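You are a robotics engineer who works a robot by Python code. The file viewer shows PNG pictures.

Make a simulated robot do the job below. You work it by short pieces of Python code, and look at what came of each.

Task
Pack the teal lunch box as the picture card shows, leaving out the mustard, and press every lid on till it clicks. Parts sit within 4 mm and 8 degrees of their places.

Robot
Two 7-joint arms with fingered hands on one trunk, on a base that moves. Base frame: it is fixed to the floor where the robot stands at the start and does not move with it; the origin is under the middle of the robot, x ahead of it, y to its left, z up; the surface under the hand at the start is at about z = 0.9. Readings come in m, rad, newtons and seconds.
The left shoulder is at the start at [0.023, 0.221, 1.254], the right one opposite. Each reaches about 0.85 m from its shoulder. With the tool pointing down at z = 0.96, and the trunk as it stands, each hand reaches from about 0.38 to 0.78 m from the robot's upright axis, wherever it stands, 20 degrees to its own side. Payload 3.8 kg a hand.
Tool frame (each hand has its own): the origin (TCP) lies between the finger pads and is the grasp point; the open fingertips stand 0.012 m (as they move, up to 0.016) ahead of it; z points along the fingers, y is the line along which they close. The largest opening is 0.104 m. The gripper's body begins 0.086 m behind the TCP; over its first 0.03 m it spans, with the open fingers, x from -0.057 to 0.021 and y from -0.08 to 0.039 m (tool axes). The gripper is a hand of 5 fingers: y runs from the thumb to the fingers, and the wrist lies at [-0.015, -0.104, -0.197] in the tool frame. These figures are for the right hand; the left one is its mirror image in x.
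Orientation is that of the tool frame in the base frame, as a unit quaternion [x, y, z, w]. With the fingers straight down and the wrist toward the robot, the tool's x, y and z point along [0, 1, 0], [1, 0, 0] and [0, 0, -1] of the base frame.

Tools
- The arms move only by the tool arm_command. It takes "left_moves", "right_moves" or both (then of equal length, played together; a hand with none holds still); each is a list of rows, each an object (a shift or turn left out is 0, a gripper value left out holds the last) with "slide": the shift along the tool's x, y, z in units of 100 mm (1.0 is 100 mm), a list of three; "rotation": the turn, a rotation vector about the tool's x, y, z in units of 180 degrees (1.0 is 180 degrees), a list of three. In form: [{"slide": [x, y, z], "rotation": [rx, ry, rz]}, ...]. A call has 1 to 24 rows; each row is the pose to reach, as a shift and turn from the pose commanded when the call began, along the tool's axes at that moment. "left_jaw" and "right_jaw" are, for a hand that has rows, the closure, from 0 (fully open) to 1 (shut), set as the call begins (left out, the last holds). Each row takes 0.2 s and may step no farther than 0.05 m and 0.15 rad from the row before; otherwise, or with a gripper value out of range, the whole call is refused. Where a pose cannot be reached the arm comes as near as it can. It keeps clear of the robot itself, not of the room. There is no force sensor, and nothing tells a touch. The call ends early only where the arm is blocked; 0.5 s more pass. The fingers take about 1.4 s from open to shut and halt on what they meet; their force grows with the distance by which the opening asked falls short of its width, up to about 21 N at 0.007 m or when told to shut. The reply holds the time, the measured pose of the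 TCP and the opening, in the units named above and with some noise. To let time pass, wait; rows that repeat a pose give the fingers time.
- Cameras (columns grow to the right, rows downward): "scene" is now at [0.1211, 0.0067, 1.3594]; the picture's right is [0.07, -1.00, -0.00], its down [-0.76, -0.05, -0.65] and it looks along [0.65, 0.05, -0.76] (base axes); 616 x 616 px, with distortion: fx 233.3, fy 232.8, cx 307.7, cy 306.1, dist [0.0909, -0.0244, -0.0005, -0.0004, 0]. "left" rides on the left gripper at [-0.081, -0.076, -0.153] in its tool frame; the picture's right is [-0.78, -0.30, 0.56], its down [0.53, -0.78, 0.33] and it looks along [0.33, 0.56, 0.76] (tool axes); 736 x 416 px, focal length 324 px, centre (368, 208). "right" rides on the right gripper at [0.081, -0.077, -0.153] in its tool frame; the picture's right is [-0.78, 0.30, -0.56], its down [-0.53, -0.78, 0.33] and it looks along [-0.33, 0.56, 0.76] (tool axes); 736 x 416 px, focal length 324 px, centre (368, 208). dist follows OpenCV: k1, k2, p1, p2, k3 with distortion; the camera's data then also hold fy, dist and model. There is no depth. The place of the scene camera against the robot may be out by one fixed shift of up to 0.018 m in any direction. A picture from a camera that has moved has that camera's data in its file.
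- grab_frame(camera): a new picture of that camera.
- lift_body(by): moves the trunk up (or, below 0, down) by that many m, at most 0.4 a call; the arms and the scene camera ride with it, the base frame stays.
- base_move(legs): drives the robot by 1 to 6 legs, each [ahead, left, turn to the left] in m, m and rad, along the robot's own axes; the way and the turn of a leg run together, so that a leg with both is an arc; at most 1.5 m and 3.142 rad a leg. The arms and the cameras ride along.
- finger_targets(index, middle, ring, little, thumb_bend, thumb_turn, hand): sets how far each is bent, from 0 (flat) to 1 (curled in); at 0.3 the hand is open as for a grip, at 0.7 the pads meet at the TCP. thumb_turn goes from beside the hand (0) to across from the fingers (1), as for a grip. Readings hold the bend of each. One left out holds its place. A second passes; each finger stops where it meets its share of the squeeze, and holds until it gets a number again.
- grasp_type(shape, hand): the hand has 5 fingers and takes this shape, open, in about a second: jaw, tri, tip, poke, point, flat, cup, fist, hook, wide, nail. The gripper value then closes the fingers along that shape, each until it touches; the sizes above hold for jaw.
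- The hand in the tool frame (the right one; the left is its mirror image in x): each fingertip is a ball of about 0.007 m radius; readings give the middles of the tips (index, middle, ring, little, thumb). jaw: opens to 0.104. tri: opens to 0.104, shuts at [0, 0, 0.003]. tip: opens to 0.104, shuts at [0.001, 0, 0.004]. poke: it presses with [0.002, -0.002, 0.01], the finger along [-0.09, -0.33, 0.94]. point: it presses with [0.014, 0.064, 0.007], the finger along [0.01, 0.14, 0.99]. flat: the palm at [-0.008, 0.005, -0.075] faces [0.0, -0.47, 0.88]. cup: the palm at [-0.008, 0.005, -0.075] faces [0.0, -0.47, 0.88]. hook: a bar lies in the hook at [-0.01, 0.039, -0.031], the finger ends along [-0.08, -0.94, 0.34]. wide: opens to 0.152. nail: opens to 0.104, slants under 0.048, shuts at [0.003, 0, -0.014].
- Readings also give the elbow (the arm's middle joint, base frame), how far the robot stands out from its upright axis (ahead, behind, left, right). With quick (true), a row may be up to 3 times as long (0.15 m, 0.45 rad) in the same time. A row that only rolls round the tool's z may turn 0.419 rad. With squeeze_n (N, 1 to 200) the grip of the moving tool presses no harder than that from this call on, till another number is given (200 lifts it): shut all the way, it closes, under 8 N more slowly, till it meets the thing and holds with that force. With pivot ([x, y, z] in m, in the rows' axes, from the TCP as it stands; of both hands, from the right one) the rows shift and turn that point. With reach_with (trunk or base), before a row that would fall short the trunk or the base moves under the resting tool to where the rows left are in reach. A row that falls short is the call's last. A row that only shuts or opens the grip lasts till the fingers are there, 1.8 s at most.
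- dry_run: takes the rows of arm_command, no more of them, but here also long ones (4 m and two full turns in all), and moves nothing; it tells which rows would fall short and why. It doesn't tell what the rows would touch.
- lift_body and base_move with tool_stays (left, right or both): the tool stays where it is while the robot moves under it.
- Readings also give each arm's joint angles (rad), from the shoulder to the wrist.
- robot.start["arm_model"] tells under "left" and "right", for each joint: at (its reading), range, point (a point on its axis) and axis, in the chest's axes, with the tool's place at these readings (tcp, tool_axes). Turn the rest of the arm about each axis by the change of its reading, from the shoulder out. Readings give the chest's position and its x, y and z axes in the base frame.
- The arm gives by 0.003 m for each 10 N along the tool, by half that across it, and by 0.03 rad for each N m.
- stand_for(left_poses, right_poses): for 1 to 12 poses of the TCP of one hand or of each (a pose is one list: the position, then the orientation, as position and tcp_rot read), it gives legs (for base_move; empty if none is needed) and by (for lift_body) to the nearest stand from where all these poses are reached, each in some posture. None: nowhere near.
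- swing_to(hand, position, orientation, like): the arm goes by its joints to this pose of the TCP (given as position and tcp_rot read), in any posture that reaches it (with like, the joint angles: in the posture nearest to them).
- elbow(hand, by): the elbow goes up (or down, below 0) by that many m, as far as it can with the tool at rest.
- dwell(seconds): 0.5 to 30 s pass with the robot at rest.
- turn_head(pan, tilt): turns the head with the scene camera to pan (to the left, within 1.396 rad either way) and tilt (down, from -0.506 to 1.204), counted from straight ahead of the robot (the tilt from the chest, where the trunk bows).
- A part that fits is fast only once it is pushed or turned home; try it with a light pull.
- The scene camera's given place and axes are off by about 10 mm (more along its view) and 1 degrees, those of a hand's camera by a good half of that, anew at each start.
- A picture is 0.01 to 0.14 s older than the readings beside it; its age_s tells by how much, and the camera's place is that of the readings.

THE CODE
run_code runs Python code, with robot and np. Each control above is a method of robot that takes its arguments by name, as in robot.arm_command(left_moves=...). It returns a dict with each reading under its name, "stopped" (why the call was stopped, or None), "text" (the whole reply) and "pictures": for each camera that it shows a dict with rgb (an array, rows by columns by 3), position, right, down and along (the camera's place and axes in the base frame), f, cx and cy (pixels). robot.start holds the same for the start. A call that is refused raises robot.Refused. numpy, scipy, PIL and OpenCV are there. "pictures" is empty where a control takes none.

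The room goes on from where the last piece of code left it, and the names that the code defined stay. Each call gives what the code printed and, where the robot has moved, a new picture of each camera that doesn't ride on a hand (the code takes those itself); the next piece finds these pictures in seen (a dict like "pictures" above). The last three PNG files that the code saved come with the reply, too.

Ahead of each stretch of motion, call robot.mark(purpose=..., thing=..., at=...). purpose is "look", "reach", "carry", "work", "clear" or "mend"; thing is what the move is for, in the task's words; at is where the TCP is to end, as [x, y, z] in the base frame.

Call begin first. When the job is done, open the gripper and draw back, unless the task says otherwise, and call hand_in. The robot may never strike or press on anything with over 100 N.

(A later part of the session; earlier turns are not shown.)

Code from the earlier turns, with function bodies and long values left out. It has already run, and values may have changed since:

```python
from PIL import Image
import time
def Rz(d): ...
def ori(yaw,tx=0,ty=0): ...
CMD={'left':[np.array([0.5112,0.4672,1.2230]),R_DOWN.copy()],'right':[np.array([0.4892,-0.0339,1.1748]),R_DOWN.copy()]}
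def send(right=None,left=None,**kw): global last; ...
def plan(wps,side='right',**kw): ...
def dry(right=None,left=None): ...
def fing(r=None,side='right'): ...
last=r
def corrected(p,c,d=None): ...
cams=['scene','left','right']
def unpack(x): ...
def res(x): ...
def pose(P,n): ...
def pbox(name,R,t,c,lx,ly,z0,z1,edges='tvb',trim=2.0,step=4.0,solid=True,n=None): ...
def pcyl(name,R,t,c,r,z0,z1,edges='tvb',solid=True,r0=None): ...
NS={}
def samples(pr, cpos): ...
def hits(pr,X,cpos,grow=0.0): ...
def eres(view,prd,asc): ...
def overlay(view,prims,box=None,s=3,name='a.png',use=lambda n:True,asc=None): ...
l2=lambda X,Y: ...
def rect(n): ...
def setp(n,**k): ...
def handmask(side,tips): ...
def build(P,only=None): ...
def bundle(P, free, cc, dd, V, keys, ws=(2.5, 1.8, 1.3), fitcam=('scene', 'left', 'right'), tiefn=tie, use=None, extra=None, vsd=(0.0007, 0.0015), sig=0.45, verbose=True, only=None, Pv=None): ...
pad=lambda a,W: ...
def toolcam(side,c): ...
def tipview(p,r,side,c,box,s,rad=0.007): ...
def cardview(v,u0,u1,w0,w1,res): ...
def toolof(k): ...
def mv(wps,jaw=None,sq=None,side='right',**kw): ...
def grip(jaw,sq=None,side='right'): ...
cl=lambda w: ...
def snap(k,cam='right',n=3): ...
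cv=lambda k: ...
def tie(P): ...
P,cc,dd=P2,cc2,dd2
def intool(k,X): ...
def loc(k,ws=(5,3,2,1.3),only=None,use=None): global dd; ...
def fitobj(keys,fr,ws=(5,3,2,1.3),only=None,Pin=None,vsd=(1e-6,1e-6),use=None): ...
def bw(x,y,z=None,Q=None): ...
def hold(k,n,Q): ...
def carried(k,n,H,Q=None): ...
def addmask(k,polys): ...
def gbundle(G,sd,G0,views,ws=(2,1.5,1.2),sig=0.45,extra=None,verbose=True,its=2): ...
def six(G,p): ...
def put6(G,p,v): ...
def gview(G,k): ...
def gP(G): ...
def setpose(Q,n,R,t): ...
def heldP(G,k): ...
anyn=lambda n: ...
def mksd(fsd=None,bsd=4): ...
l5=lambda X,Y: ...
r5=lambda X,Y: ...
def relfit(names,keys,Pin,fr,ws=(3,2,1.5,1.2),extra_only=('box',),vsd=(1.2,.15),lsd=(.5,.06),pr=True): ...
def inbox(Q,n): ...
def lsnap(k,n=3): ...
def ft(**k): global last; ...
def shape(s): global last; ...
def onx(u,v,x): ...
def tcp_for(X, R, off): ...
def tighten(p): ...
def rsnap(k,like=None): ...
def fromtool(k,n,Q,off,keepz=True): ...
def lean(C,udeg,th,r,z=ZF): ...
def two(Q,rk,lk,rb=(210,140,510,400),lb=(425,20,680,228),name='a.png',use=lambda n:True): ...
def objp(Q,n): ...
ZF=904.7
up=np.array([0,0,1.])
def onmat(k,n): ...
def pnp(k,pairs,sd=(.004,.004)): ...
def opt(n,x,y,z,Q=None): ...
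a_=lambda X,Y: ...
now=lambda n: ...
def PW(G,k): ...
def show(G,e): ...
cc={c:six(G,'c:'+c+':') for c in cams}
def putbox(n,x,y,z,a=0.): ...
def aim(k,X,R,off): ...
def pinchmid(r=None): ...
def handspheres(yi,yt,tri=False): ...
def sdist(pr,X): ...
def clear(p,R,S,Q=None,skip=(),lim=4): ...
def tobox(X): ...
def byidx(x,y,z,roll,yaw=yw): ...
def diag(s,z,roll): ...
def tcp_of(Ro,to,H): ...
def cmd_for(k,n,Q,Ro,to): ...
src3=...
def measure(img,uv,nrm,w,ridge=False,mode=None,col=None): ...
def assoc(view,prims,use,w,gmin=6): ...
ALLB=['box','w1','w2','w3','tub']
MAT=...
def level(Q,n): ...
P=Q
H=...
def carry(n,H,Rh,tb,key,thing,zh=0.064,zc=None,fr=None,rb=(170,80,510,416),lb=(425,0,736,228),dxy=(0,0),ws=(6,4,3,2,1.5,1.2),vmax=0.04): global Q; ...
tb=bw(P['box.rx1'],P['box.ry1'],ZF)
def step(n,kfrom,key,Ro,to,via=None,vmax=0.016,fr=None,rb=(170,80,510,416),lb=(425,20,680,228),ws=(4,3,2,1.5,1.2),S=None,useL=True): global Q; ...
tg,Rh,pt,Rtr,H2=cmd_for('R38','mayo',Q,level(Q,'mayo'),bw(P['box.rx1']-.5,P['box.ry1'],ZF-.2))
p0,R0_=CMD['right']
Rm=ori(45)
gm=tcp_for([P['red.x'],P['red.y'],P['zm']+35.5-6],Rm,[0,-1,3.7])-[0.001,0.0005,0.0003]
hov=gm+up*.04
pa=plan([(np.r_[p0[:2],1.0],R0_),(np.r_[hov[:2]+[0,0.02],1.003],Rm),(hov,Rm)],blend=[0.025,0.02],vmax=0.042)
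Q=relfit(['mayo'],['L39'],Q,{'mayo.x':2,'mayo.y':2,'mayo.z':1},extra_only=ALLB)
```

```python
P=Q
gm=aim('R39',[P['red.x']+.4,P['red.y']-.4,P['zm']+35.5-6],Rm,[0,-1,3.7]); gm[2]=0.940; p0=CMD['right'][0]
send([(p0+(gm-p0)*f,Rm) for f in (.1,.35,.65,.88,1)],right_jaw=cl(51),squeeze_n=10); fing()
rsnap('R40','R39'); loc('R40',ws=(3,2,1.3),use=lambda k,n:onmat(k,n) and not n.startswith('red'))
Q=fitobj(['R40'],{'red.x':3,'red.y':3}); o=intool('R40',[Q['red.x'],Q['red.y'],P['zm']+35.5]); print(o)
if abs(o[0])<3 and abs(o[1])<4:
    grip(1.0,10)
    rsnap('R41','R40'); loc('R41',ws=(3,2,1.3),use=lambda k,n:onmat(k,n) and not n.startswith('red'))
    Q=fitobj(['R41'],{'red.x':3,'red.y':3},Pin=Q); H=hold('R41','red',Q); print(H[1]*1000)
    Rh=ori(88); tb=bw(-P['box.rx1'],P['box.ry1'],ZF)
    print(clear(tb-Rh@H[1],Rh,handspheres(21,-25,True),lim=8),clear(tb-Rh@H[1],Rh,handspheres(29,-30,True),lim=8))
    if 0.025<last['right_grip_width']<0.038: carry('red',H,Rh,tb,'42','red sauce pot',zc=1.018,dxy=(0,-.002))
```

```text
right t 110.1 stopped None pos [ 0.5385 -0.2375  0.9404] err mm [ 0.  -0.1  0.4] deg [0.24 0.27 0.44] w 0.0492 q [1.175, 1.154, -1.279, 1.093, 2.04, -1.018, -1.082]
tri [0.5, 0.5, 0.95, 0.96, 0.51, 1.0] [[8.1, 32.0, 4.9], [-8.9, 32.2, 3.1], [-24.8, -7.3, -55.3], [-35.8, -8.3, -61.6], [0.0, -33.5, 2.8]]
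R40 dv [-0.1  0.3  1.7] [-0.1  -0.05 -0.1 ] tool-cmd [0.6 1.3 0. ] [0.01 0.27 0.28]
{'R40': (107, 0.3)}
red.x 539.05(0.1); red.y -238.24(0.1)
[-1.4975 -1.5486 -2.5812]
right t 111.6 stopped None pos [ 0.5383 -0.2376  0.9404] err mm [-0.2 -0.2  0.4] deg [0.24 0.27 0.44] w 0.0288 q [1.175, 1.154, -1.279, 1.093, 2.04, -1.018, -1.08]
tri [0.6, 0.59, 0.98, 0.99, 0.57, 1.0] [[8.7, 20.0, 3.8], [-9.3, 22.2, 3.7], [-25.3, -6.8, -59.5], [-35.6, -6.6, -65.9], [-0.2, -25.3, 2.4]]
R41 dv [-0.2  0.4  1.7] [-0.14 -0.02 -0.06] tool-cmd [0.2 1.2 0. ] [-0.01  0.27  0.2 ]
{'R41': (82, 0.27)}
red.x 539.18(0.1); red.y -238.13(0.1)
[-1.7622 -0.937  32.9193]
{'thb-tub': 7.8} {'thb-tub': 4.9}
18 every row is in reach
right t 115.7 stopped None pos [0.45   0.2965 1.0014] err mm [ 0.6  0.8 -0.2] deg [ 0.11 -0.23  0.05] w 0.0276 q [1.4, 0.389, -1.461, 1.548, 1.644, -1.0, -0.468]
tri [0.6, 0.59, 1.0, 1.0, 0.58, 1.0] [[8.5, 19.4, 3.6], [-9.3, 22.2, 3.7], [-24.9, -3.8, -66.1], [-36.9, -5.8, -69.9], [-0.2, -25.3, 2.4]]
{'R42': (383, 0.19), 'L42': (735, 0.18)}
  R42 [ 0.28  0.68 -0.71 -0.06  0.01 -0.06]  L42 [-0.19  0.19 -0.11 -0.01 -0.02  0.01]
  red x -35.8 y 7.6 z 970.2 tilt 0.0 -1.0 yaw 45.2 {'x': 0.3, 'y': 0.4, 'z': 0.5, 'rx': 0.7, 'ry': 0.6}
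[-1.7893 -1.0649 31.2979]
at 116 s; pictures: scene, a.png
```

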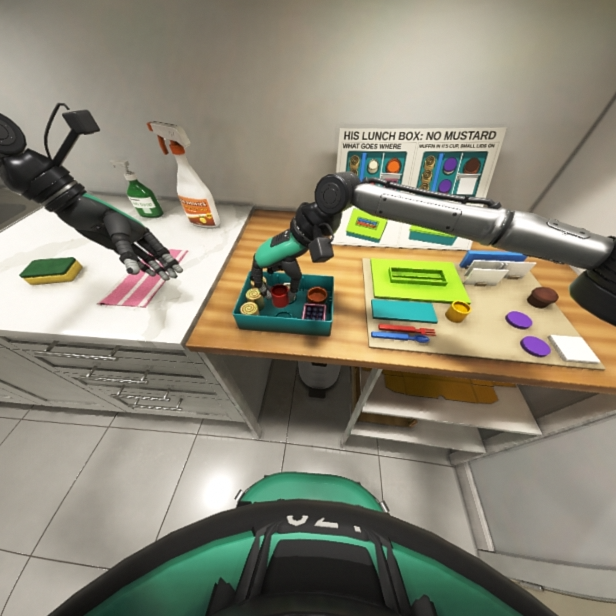

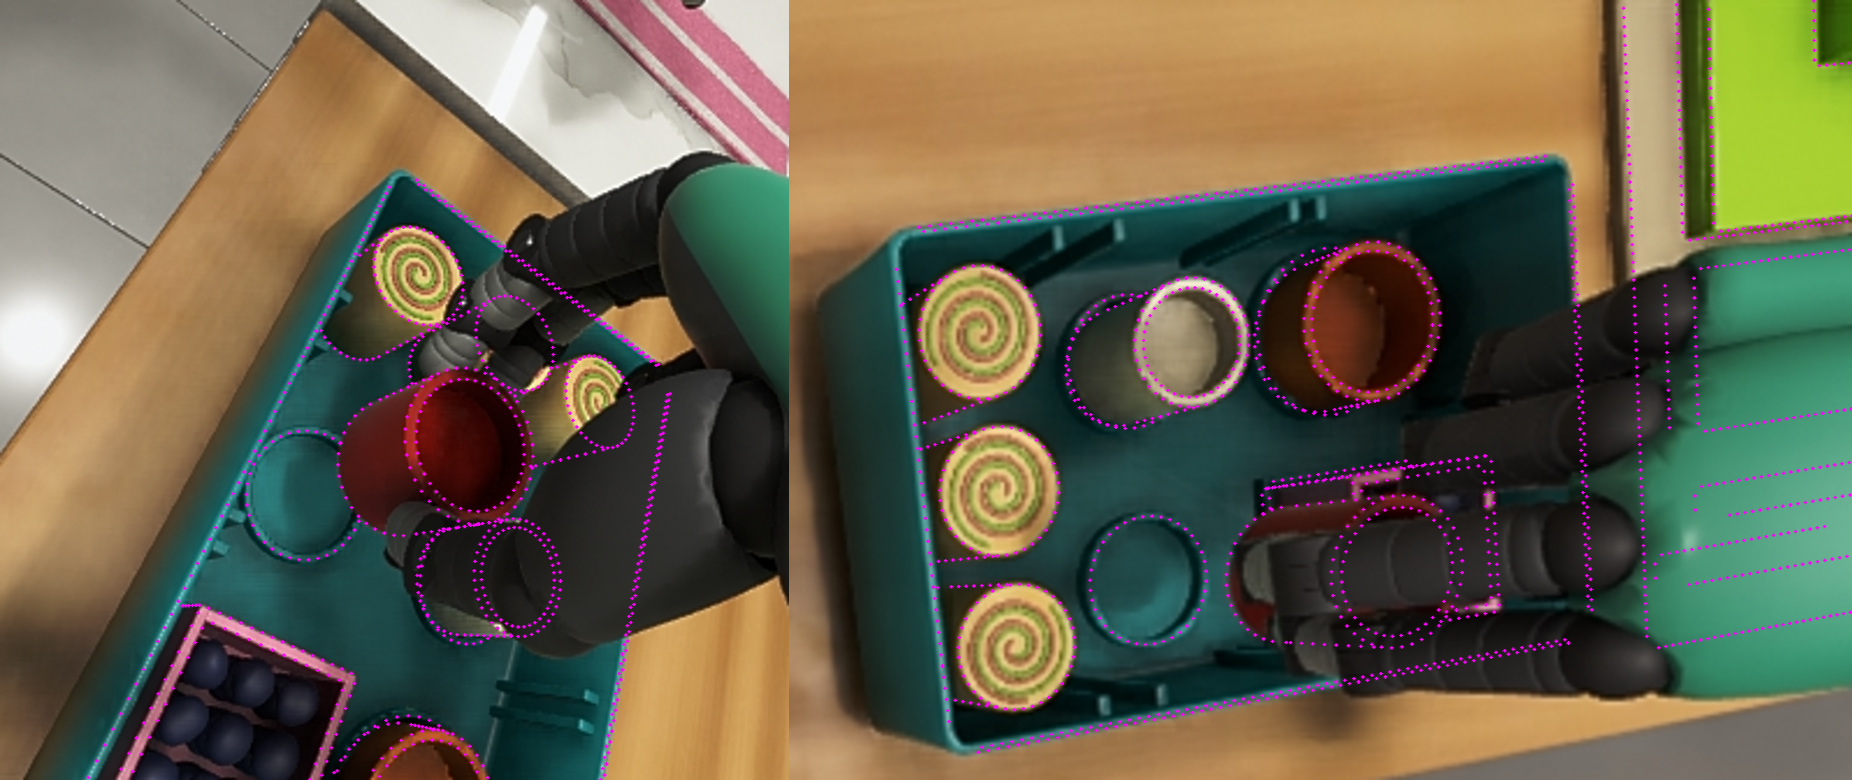

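```python
step('red','42','43',level(Q,'red'),bw(-P['box.rx1']+.4,P['box.ry1'],ZF-.1),via=0.03,vmax=0.014)
```

```text
right t 117.6 stopped None pos [0.451  0.2959 0.9352] err mm [ 1.1  0.4 -0.8] deg [ 0.27  0.22 -0.07] w 0.0284 q [1.292, 0.36, -1.496, 1.468, 1.597, -0.937, -0.541]
tri [0.6, 0.59, 1.0, 1.0, 0.58, 1.0] [[8.5, 19.4, 3.6], [-9.0, 20.6, 4.0], [-24.9, -3.8, -66.1], [-36.9, -5.8, -69.9], [0.7, -24.6, 3.2]]
{'R43': (259, 0.19), 'L43': (602, 0.17)}
  R43 [ 0.2   1.94  0.35 -0.03  0.03 -0.06]  L43 [ 0.    0.25 -0.1   0.   -0.02 -0.03]
  red x -35.3 y 6.3 z 903.4 tilt -0.6 1.0 yaw 45.2 {'x': 0.5, 'y': 0.6, 'z': 0.5, 'rx': 0.9, 'ry': 0.8}
hold [-1.7893 -1.0649 31.2979] [-2.0934 -1.5381 32.3221] tool-cmd [ 0.4  2.3 -0.3]
at 118 s; pictures: scene, a.png
```

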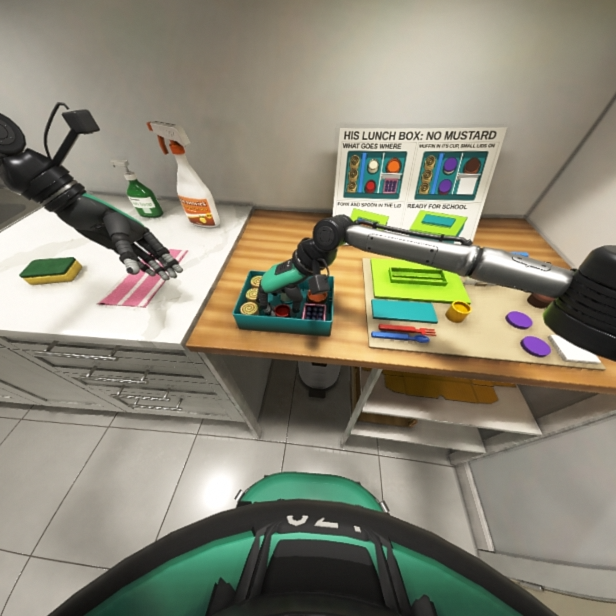

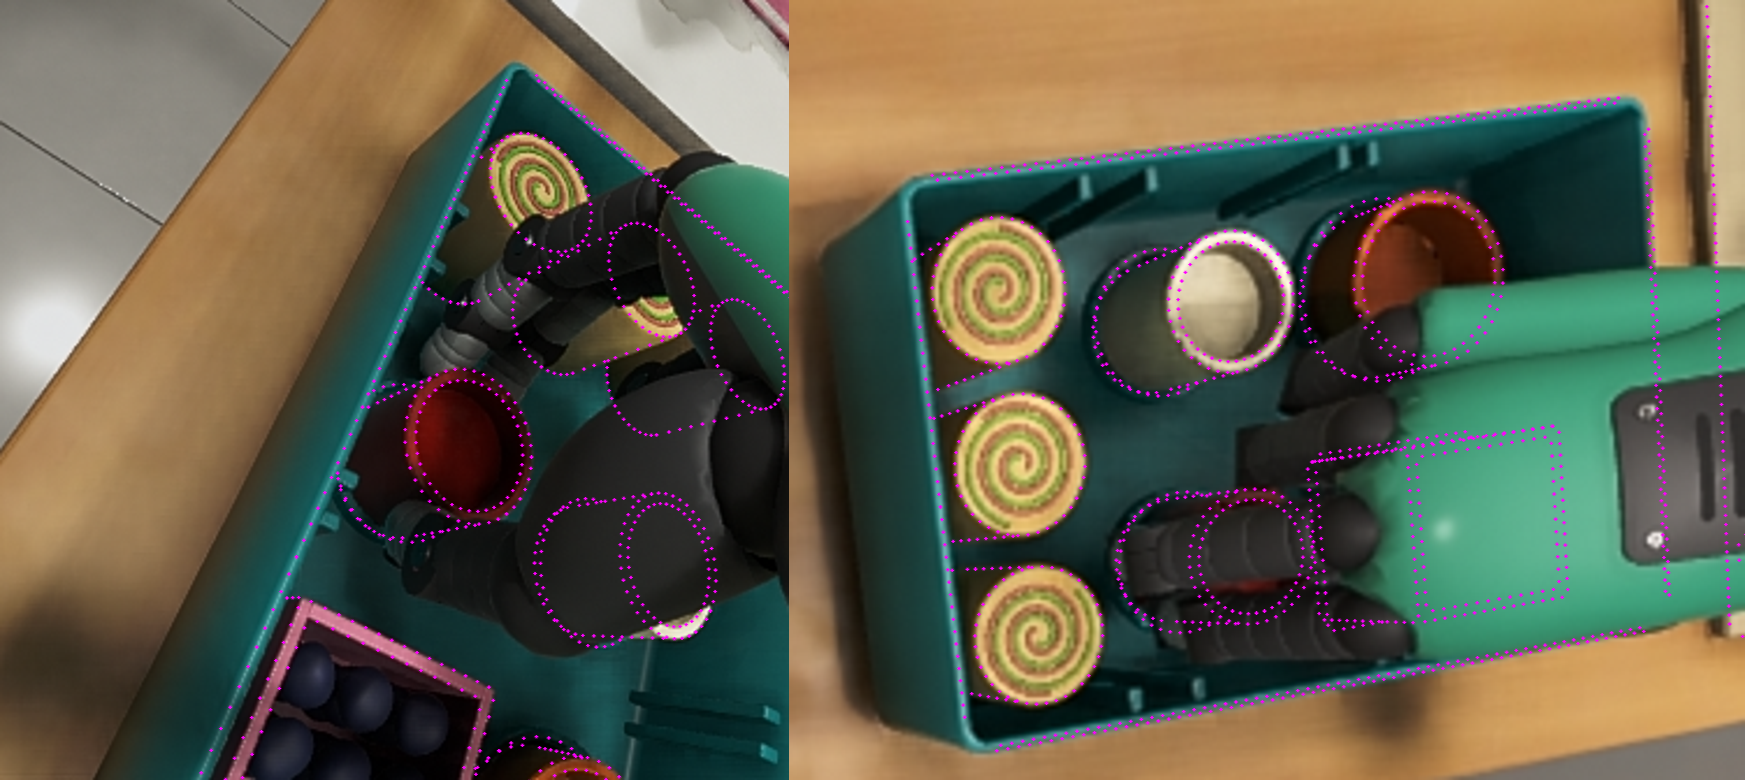

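```python
putbox('red',-35.4,6.8,ZF); ALLB.append('red')
setp('box',yi=45.0,si=9.5,yd=-24.7,sd=4.45,xs=0.0,ss=4.45,rt=2.4,rl=6.0,rz=48.6)
_b1=build
def build(P,only=None):
    o=_b1(P,only)
    if (only is None or 'box' in only) and 'box.yi' in P:
        R,t=pose(P,'box'); b=lambda k:P['box.'+k]; xi=b('lx')/2-b('t')-b('rl')/2; yr=-(b('ly')/2-b('t')-b('rl')/2); i=0
        for s in (1,-1):
            for y in (b('yi')+b('si'),b('yi')-b('si'),b('yd')+b('sd'),b('yd')-b('sd')):
                o.append(pbox('box/rib%d'%i,R,t,(s*xi,y),b('rl'),b('rt'),b('zf'),b('rz'),'t',trim=0.8)); i+=1
            o.append(pbox('box/rib%d'%i,R,t,(b('xs')+s*b('ss'),yr),b('rt'),b('rl'),b('zf'),b('rz'),'t',trim=0.8)); i+=1
    return o
for i in range(10): NS['box/rib%d'%i]=[2,4,2] if i in(4,9) else [4,2,2]
_m=measure
def measure(img,uv,nrm,w,ridge=False,mode=None,col=None): return _m(img,uv,nrm,w,ridge,mode,col)
_as=assoc
src4=src3[src3.index('def assoc'):].replace("if nm_=='lid/tray'","if '/rib' in nm_: mode[:]=1\n        if nm_=='lid/tray'"); exec(src4)
def scene_at(k,G):
    Q={a:b for a,b in G.items() if ':' not in a}; i=int(k[1:])
    for n,first in (('w3',21),('tub',28),('cup',33),('mayo',38),('red',43)):
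        if i<first: Q[n+'.z']=500.
    return Q
ks=['R20','R21','R22','R26','R27','R28','R32','R33','R37','R38','R42','R43','L23','L29','L34','L39']
G=dict(P); [put6(G,'c:'+c+':',cc[c]) for c in cams]; [put6(G,'v:'+k+':',dd[k]) for k in ks]
sd={'box.'+a:1.5 for a in 'lx ly h t rx1 ry1 rr cx1 cy1 cr sx sy sl rh yi si yd sd xs ss rt rl rz x y a'.split()}
sd.update({n+a:1 for n in('w1','w2','w3','tub','cup','mayo') for a in('.x','.y')}); sd.update({a:.5 for a in ('wrap.r','wrap.h','tub.lx','tub.ly','tub.h','tub.t','cup.r','cup.ri','cup.h','pot.r','pot.ri','pot.h')})
for k in ks:
    for i in range(6): sd['v:%s:%d'%(k,i)]=(1.0 if i<3 else .12)*(1 if k[0]=='R' else .6)
def usef(k):
    i=int(k[1:]); ok={'box','w1'}|({'w2','w3'} if i>=23 else set())|({'tub'} if i>=28 else set())|({'cup'} if i>=34 else set())|({'mayo'} if i>=39 else set())
    return lambda n:n.split('/')[0] in ok
vs={k:(lambda G,k=k:(gview(G,k),scene_at(k,G),ALLB,usef(k))) for k in ks}
t0=time.time(); G5,e5=gbundle(G,sd,dict(P),vs,ws=(2.5,1.8,1.3,1.1)); print(time.time()-t0)
print({k:(round(float(G5[k]),2),round(float(G5[k]-G[k]),1)) for k in sd if ':' not in k})
for k in ks: print(k,np.round([G5['v:%s:%d'%(k,i)] for i in range(6)],1).tolist(),end=' ')
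a=overlay(gview(G5,'R32'),build(scene_at('R32',G5)),(170,80,450,416),3.4,None,use=lambda n:n.startswith(('box','tub','w1','w3')))
b=overlay(gview(G5,'R42'),build(scene_at('R42',G5)),(200,140,470,416),3.4*336/276,None,use=lambda n:n.startswith(('box','tub','w1','w3')))
Image.fromarray(np.hstack([a[:1140],b[:1140]])).save('a.png')
```

```text
{'R20': (334, 0.18), 'R21': (426, 0.17), 'R22': (320, 0.18), 'R26': (404, 0.12), 'R27': (378, 0.21), 'R28': (491, 0.11), 'R32': (659, 0.12), 'R33': (561, 0.15), 'R37': (723, 0.12), 'R38': (593, 0.15), 'R42': (382, 0.12), 'R43': (273, 0.14), 'L23': (829, 0.12), 'L29': (952, 0.13), 'L34': (1043, 0.13), 'L39': (1112, 0.14)}
13.939104795455933
{'box.lx': (145.46, 0.3), 'box.ly': (215.84, 0.5), 'box.h': (55.38, 0.0), 'box.t': (2.89, 0.4), 'box.rx1': (36.0, -0.1), 'box.ry1': (7.06, 0.1), 'box.rr': (22.41, -0.0), 'box.cx1': (37.13, 0.2), 'box.cy1': (-67.86, 0.1), 'box.cr': (28.27, -0.1), 'box.sx': (-37.24, 0.1), 'box.sy': (-67.83, 0.2), 'box.sl': (57.4, 0.2), 'box.rh': (4.84, 0.0), 'box.yi': (45.2, 0.2), 'box.si': (9.4, -0.1), 'box.yd': (-24.81, -0.1), 'box.sd': (4.43, -0.0), 'box.xs': (0.11, 0.1), 'box.ss': (4.38, -0.1), 'box.rt': (2.84, 0.4), 'box.rl': (5.71, -0.3), 'box.rz': (49.6, 1.0), 'box.x': (487.02, 0.1), 'box.y': (287.9, -0.4), 'box.a': (-2.37, -0.1), 'w1.x': (489.86, 0.2), 'w1.y': (367.29, -0.6), 'w2.x': (534.54, 0.2), 'w2.y': (366.27, -0.6), 'w3.x': (444.73, 0.2), 'w3.y': (369.16, -0.4), 'tub.x': (447.68, 0.0), 'tub.y': (222.52, -0.8), 'cup.x': (520.33, 0.1), 'cup.y': (217.83, -0.8), 'mayo.x': (522.52, 0.1), 'mayo.y': (293.62, -0.5), 'wrap.r': (18.18, -0.1), 'wrap.h': (45.44, -0.4), 'tub.lx': (49.69, -0.0), 'tub.ly': (49.61, -0.1), 'tub.h': (37.34, -0.4), 'tub.t': (2.72, -0.1), 'cup.r': (24.79, -0.1), 'cup.ri': (21.98, -0.2), 'cup.h':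 (21.23, -0.3), 'pot.r': (18.95, 0.0), 'pot.ri': (15.89, -0.1), 'pot.h': (35.65, -0.0)}
R20 [-0.6, 0.6, 0.9, -0.0, 0.0, -0.0] R21 [-1.3, 0.1, 0.5, -0.0, 0.2, -0.2] R22 [-1.0, 0.2, 0.3, -0.1, 0.0, -0.0] R26 [1.3, 0.5, -0.8, -0.0, 0.0, -0.0] R27 [-1.4, 0.7, -0.5, -0.1, 0.2, -0.1] R28 [0.4, -0.0, 0.7, 0.0, 0.0, -0.1] R32 [0.4, -0.2, -0.4, -0.0, -0.0, -0.1] R33 [0.1, 0.5, -1.1, 0.0, 0.1, -0.1] R37 [-0.0, 0.8, -0.1, 0.0, 0.0, -0.0] R38 [0.1, -0.1, -0.3, 0.1, 0.1, -0.1] R42 [0.4, -0.2, -0.5, -0.1, 0.0, 0.0] R43 [0.3, 0.9, 0.5, 0.0, 0.0, 0.0] L23 [0.0, 0.0, 0.1, 0.0, -0.0, 0.0] L29 [-0.0, 0.0, 0.2, 0.0, -0.0, 0.0] L34 [0.1, -0.0, 0.0, 0.0, -0.0, 0.0] L39 [0.1, 0.0, 0.2, 0.0, -0.0, 0.0]
at 118 s; pictures: none, as the robot has not moved
```

View /workdir/runs/start0/a.png

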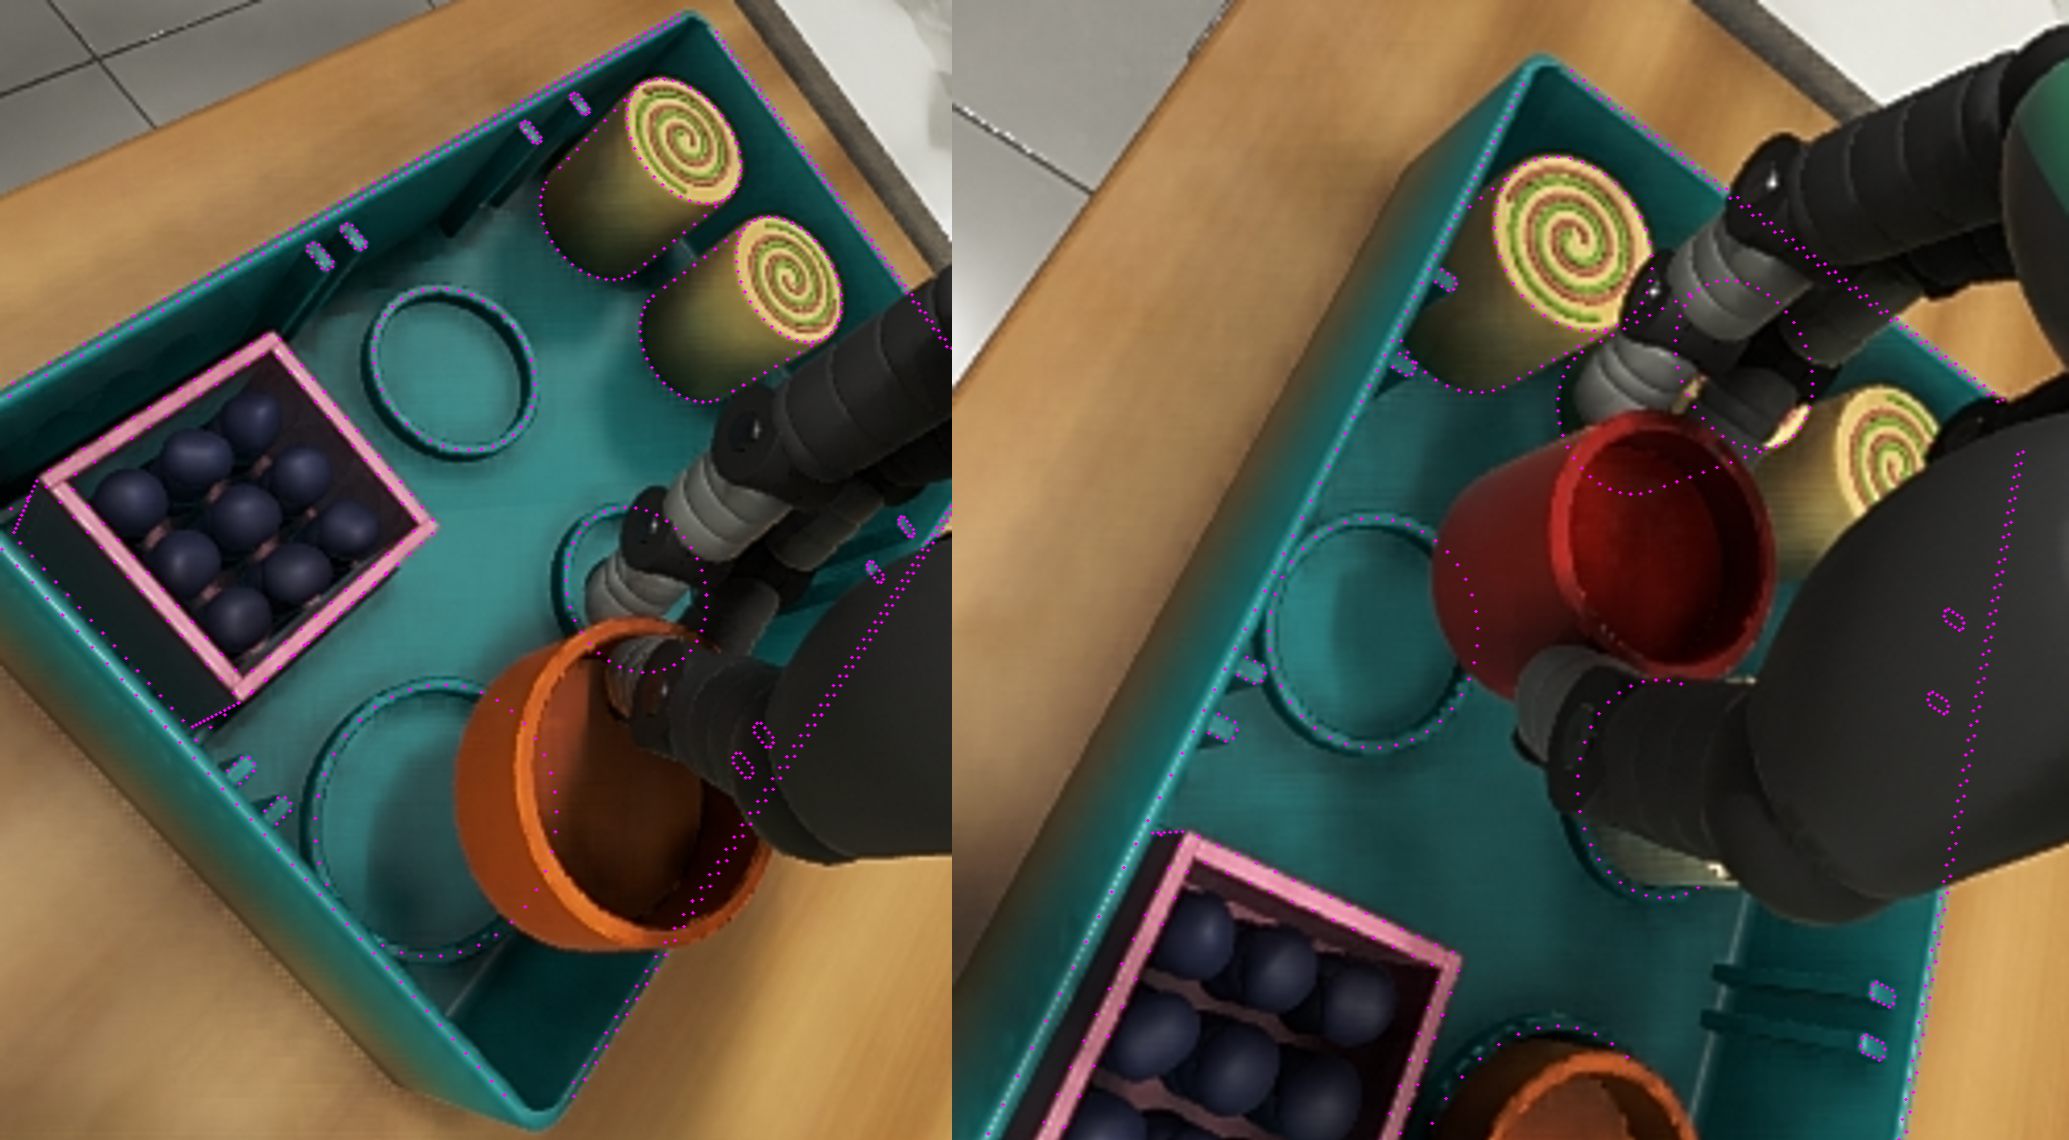

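```python
rb_=Rz(P['box.a']).T@(objp(P,'red')*1000-[P['box.x'],P['box.y'],0])
P={k:float(v) for k,v in G5.items() if ':' not in k}; P['box.xs']=0.; putbox('red',rb_[0],rb_[1],ZF)
robot.mark(purpose='clear',thing='red sauce pot',at=(CMD['right'][0]+up*.06).tolist())
grip(cl(43),10)
p0,R0_=CMD['right']; Ri=ori(P['ice.a'])
gi=tcp_for([P['ice.x'],P['ice.y'],P['zm']+P['ice.h']-5],Ri,[0,-1,3.7])-[0.001,0.001,0.0003]; hov=gi+up*.035
pa=plan([(np.r_[p0[:2],1.0],R0_),(np.r_[hov[:2]+[-0.01,0.03],1.008],ori(0)),(hov,Ri)],blend=[0.025,0.02],vmax=0.044)
print(len(pa),dry(pa+[(gi,Ri)]).split('\n')[0],clear(gi+[0.001,0.001,0.0003],Ri,handspheres(17,-17,True),lim=6))
robot.mark(purpose='reach',thing='ice pack',at=gi.tolist())
send(pa); fing()
rsnap('R44'); lsnap('L44')
loc('R44',use=lambda k,n:onmat(k,n))
Q=fitobj(['R44'],{'ice.x':3,'ice.y':3,'ice.a':2}); print(intool('R44',[Q['ice.x'],Q['ice.y'],P['zm']+P['ice.h']]))
Q=relfit(['red'],['L44'],Q,{'red.x':2,'red.y':2,'red.z':1},extra_only=ALLB)
two(Q,'R44','L44',rb=(170,80,510,416))
```

```text
right t 119.1 stopped None pos [0.4512 0.2951 0.9359] err mm [ 1.3 -0.4 -0.1] deg [ 0.27  0.22 -0.07] w 0.0418 q [1.292, 0.361, -1.494, 1.466, 1.599, -0.937, -0.545]
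tri [0.53, 0.53, 0.97, 0.97, 0.55, 1.0] [[8.5, 28.6, 4.2], [-8.4, 29.0, 4.6], [-24.4, -8.4, -57.6], [-37.5, -8.8, -63.3], [-0.3, -30.2, 2.9]]
18 every row is in reach {'idx-ice': 4.8, 'thb-ice': 2.1, 'thb-ld': 2.7}
right t 123.2 stopped None pos [ 0.6644 -0.2471  0.9914] err mm [0.1 0.4 2.1] deg [-0.08  0.24  0.12] w 0.0418 q [1.417, 0.848, -1.4, 0.805, 1.47, -0.853, -0.014]
tri [0.53, 0.53, 0.95, 0.96, 0.55, 1.0] [[8.5, 28.6, 4.2], [-8.4, 29.0, 4.6], [-24.6, -6.9, -55.0], [-36.1, -7.4, -60.9], [-0.3, -30.2, 2.9]]
R44 dv [ 0.3  0.1 -0.2] [-0.08 -0.02 -0.13] tool-cmd [1.2 1.7 0.3] [-0.01  0.44  0.17]
{'R44': (99, 0.14)}
ice.x 664.45(0.1); ice.y -245.99(0.2); ice.a -2.39(0.2)
[-0.2254 -0.7014 33.7455]
{'L44': (1173, 0.14)}
  L44 [ 0.07  0.14  0.12  0.02 -0.01  0.03]
  red x -35.4 y 6.5 z 904.7 tilt 0.0 0.0 yaw 0.0 {'x': 0.2, 'y': 0.7, 'z': 0.9}
at 123 s; pictures: scene, a.png
```

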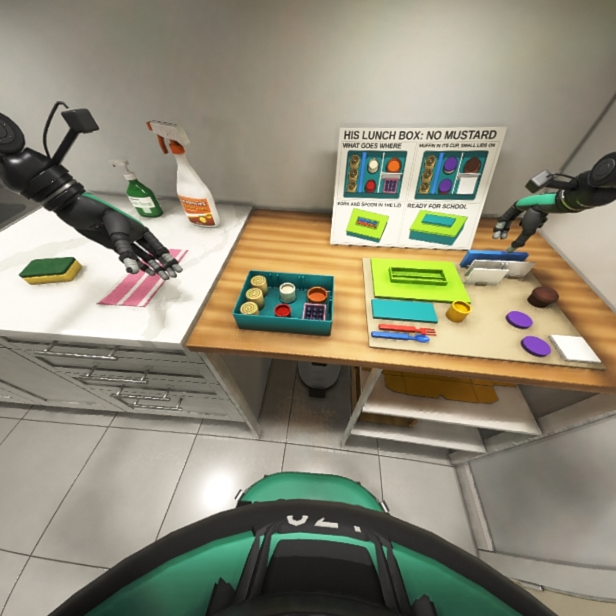

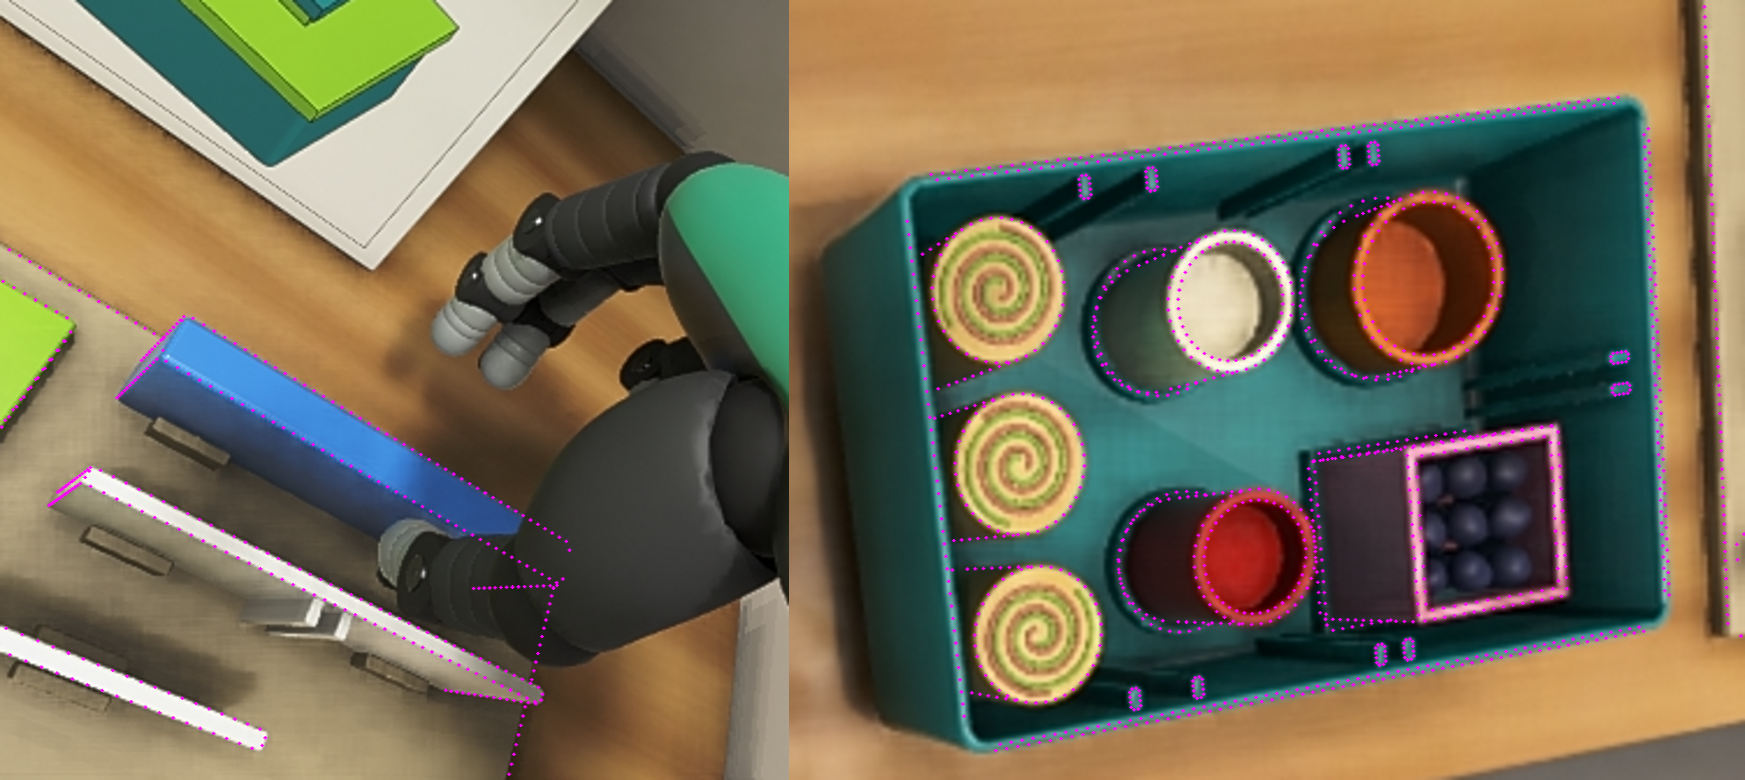

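```python
P=Q; Ri=ori(P['ice.a']-0.15)
gi=aim('R44',[P['ice.x'],P['ice.y'],P['zm']+P['ice.h']-5],Ri,[0,-0.3,3.7]); p0=CMD['right'][0]
send([(p0+(gi-p0)*f,Ri) for f in (.06,.22,.48,.74,.92,1)],right_jaw=cl(21.5),squeeze_n=14); fing()
rsnap('R45','R44'); loc('R45',ws=(3,2,1.3),use=onmat)
Q=fitobj(['R45'],{'ice.x':3,'ice.y':3,'ice.a':2}); o=intool('R45',[Q['ice.x'],Q['ice.y'],P['zm']+P['ice.h']]); print(o)
if abs(o[1])<3:
    grip(1.0,14)
    rsnap('R46','R45'); loc('R46',ws=(3,2,1.3),use=lambda k,n:onmat(k,n) and n!='ice'); Q['ice.rx']=Q['ice.ry']=0.
    Q=fitobj(['R46'],{'ice.x':3,'ice.y':2,'ice.a':3,'ice.ry':3},Pin=Q); H=hold('R46','ice',Q); print(H[1]*1000)
    overlay(cv('R46'),build(Q),(140,100,520,400),3,'a.png')
```

```text
right t 124.7 stopped None pos [ 0.6639 -0.2475  0.9549] err mm [0.3 0.2 0.7] deg [-0.08  0.24  0.27] w 0.0199 q [1.351, 0.812, -1.382, 0.744, 1.482, -0.791, -0.051]
tri [0.61, 0.62, 0.95, 0.96, 0.63, 1.0] [[8.8, 17.7, 4.0], [-8.6, 17.7, 3.2], [-24.6, -6.9, -55.0], [-36.1, -7.4, -60.9], [-1.3, -18.8, 2.7]]
R45 dv [1.  0.6 0.7] [ 0.03 -0.01 -0.13] tool-cmd [ 2.1  1.4 -0.3] [-0.04  0.43  0.4 ]
{'R45': (80, 0.2)}
ice.x 663.07(0.2); ice.y -246.80(0.1); ice.a -2.39(0.3)
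[-0.6102 -2.6392 -1.9687]
right t 126.0 stopped None pos [ 0.6639 -0.2478  0.9548] err mm [ 0.3 -0.1  0.6] deg [-0.08  0.24  0.27] w 0.0074 q [1.351, 0.812, -1.384, 0.744, 1.482, -0.791, -0.051]
tri [0.66, 0.67, 0.98, 0.99, 0.67, 1.0] [[9.4, 12.2, 4.7], [-8.3, 12.4, 4.2], [-25.3, -6.7, -59.2], [-35.7, -7.2, -64.7], [-1.0, -12.3, 2.4]]
R46 dv [1.1 0.8 0.5] [ 0.   -0.01 -0.1 ] tool-cmd [ 2.2  1.3 -0.7] [-0.06  0.43  0.35]
{'R46': (71, 0.2)}
ice.x 665.20(1.2); ice.y -247.58(0.2); ice.a -2.34(0.3); ice.ry -0.09(1.4)
[-1.115  -0.1712 46.4182]
at 126 s; pictures: scene, a.png
```

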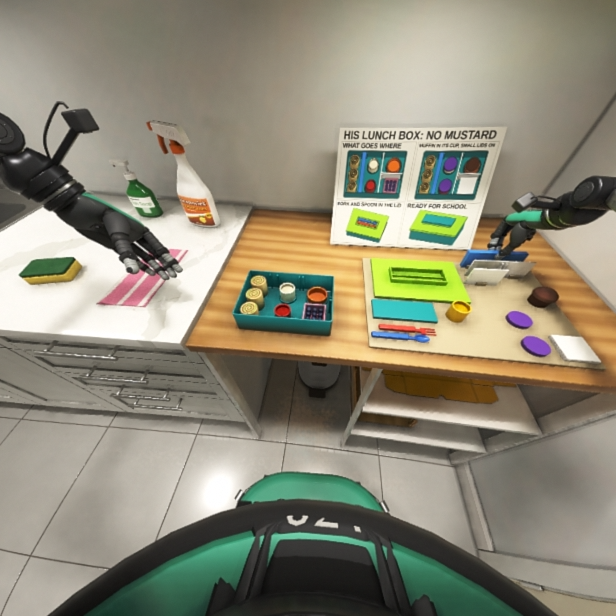

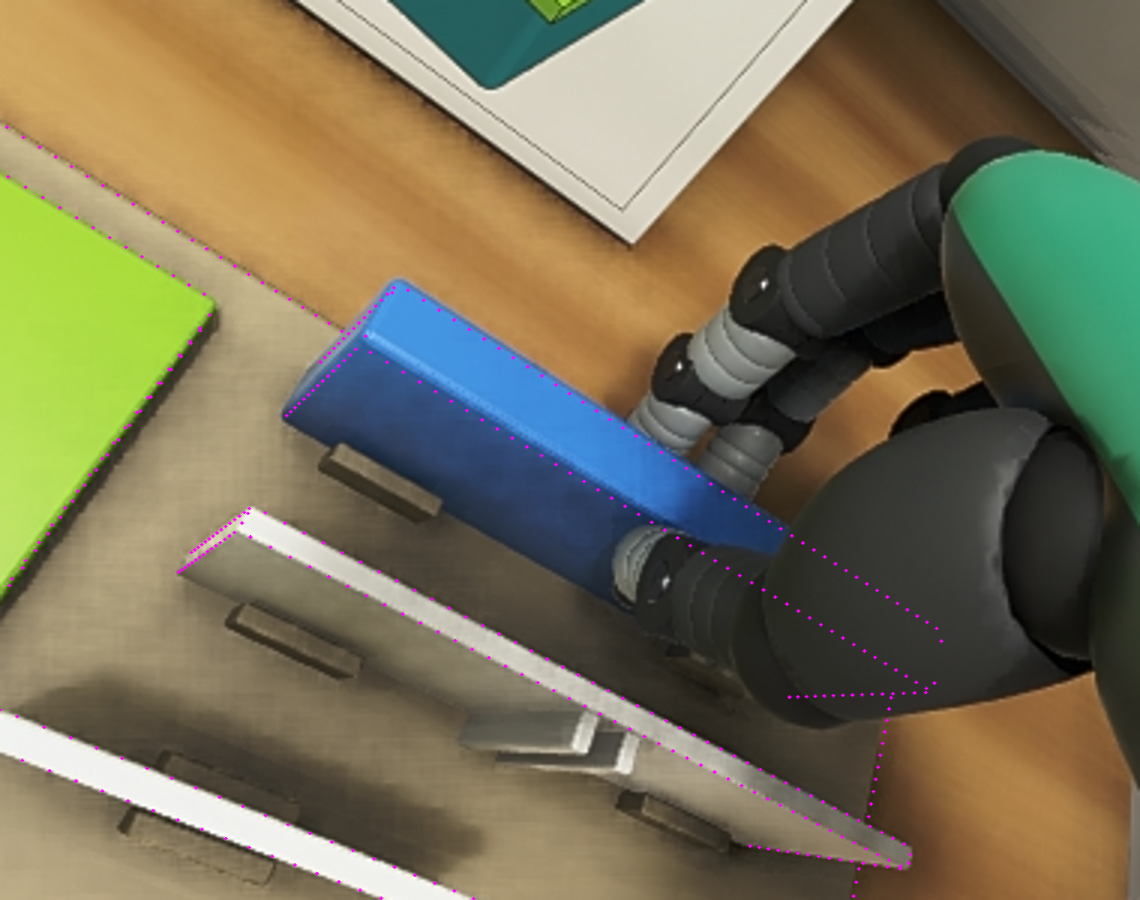

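```python
_b2=build
def build(P,only=None):
    o=_b2(P,only)
    for p in o:
        if p['name']=='ice': p['edges']='tvbs'; p['trim']=0.003
        if p['name'] in('ld','sd'): p['edges']='tvb'
    return o
Ro=Rz(P['box.a']+90); tb=bw(0,P['box.yi'],ZF); _,Rh=tcp_of(Ro,tb,H); Rh=ori(np.degrees(np.arctan2(Rh[1,1],Rh[0,1])))
tg=tb-Rh@H[1]; hov=tg+up*.061; p0,R0_=CMD['right']
pa=plan([(np.r_[p0[:2],1.045],R0_),(np.r_[hov[:2],1.035],Rh),(hov,Rh)],blend=[0.022,0.015],vmax=0.04,wmax=0.11)
t=dry(pa+[(tg,Rh)]).split('\n')[0]; print(len(pa),t)
robot.mark(purpose='carry',thing='ice pack',at=tg.tolist())
send(pa); fing(); MAT.discard('ice')
rsnap('R47'); lsnap('L47'); Q=carried('R47','ice',H,Q)
fr6=lambda n,a=3,b=3:{n+'.x':a,n+'.y':a,n+'.z':a*.7,n+'.a':b,n+'.rx':b,n+'.ry':b}
Q=relfit(['ice'],['R47','L47'],Q,fr6('ice'),ws=(7,5,3,2,1.5,1.2),extra_only=ALLB)
two(Q,'R47','L47',rb=(130,80,510,416),lb=(425,0,700,228)); print(hold('R47','ice',Q)[1]*1000)
```

```text
20 every row is in reach
right t 130.4 stopped None pos [0.4889 0.3326 1.012 ] err mm [ 1.1 -0.7 -0.1] deg [-0.11  0.    0.15] w 0.0068 q [1.433, 0.201, -1.435, 1.269, 1.695, -1.047, -0.562]
tri [0.66, 0.67, 1.0, 1.0, 0.67, 1.0] [[8.7, 11.0, 4.3], [-8.1, 11.4, 4.1], [-24.5, -3.6, -65.5], [-37.0, -5.2, -70.8], [-1.0, -12.3, 2.4]]
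{'R47': (520, 0.23), 'L47': (577, 0.15)}
  R47 [ 0.17  0.06 -0.04  0.02 -0.02 -0.08]  L47 [ 0.22 -0.11  0.2   0.03 -0.    0.03]
  ice x -0.3 y 44.8 z 967.4 tilt -0.9 2.3 yaw 91.2 {'x': 0.3, 'y': 0.2, 'z': 0.3, 'a': 0.2, 'rx': 0.3, 'ry': 0.3}
[-0.2124 -1.8373 44.9422]
at 130 s; pictures: scene, a.png
```

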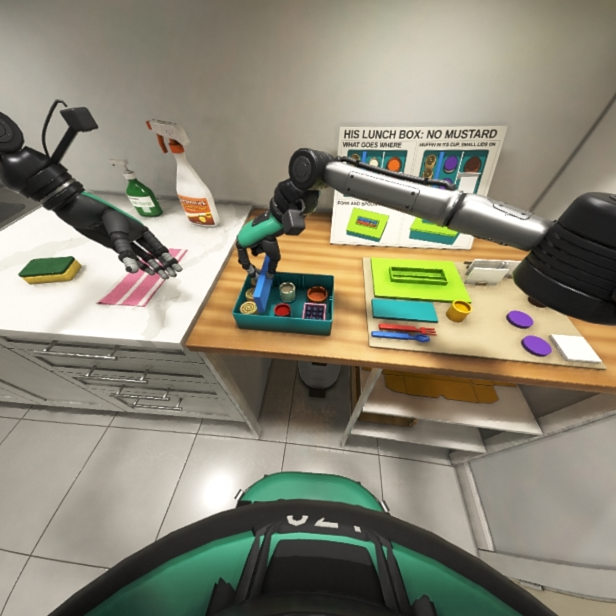

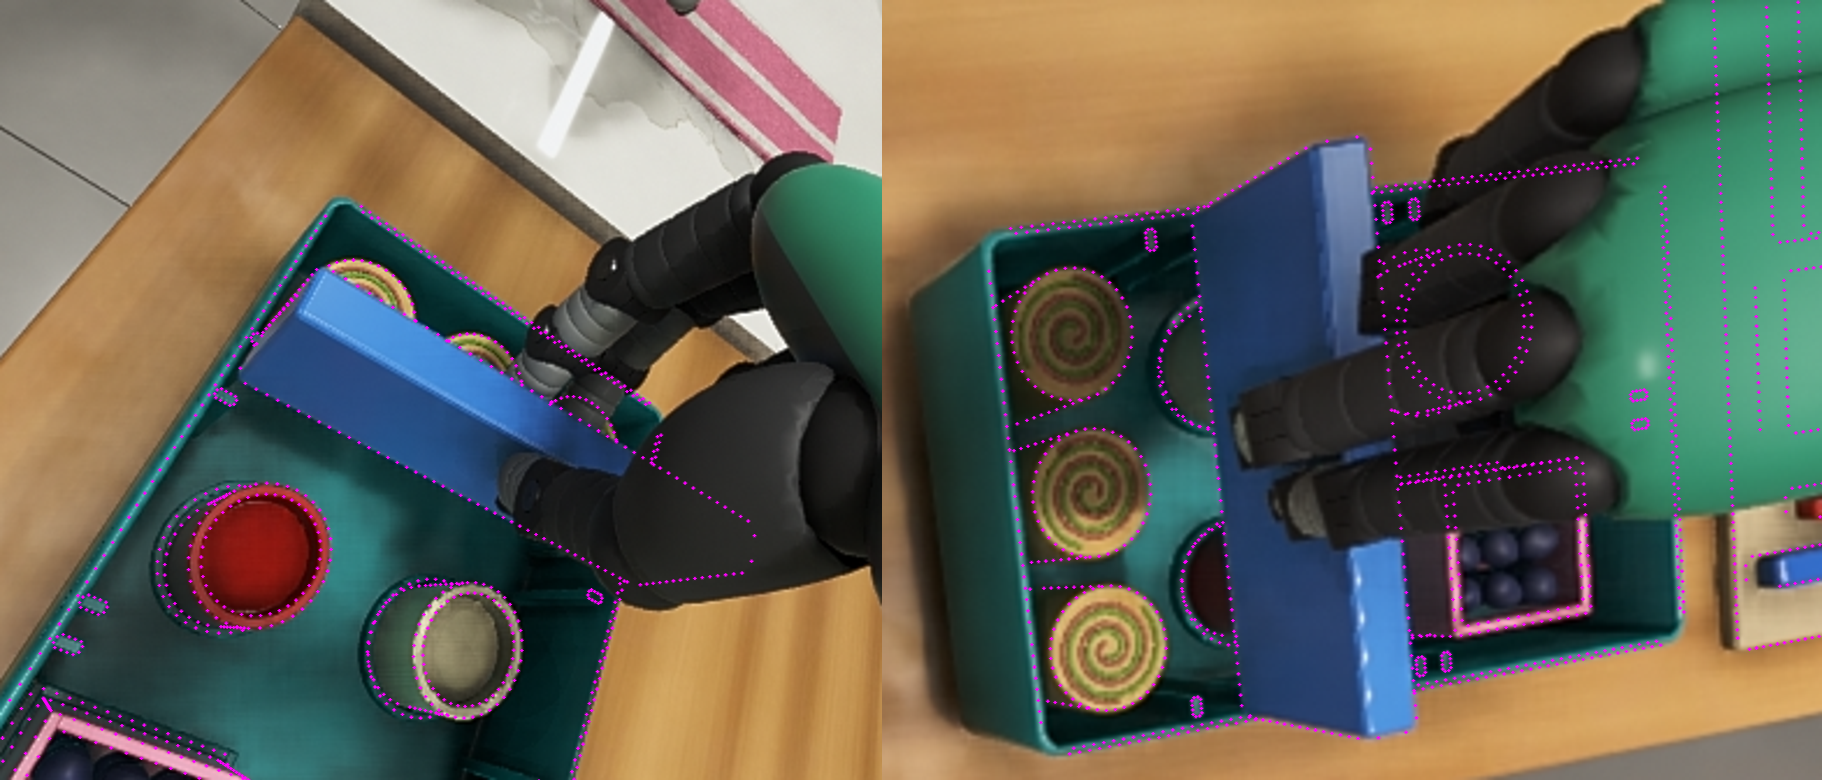

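```python
step('ice','47','48',Rz(P['box.a']+90),bw(0,P['box.yi'],958.5),vmax=0.008,fr=fr6('ice',1.5,1.5),rb=(130,80,510,416),lb=(425,0,700,228))
```

```text
right t 131.3 stopped None pos [0.4907 0.3313 1.0045] err mm [ 1.9 -0.5  1.3] deg [-0.02 -0.11  0.1 ] w 0.0068 q [1.396, 0.225, -1.421, 1.279, 1.702, -1.011, -0.574]
tri [0.66, 0.67, 1.0, 1.0, 0.67, 1.0] [[8.7, 11.0, 4.3], [-8.1, 11.4, 4.1], [-24.5, -3.6, -65.5], [-37.0, -5.2, -70.8], [-1.0, -12.3, 2.4]]
{'R48': (499, 0.22), 'L48': (572, 0.16)}
  R48 [-0.27  0.26 -0.09 -0.05 -0.06 -0.09]  L48 [ 0.1   0.21  0.12  0.01 -0.02  0.02]
  ice x -0.2 y 45.8 z 959.4 tilt -0.2 -0.2 yaw 90.1 {'x': 0.3, 'y': 0.2, 'z': 0.3, 'a': 0.2, 'rx': 0.3, 'ry': 0.3}
hold [-0.2124 -1.8373 44.9422] [-0.0089 -2.0197 44.4717] tool-cmd [0.6 2.2 0.7]
at 131 s; pictures: scene, a.png
```

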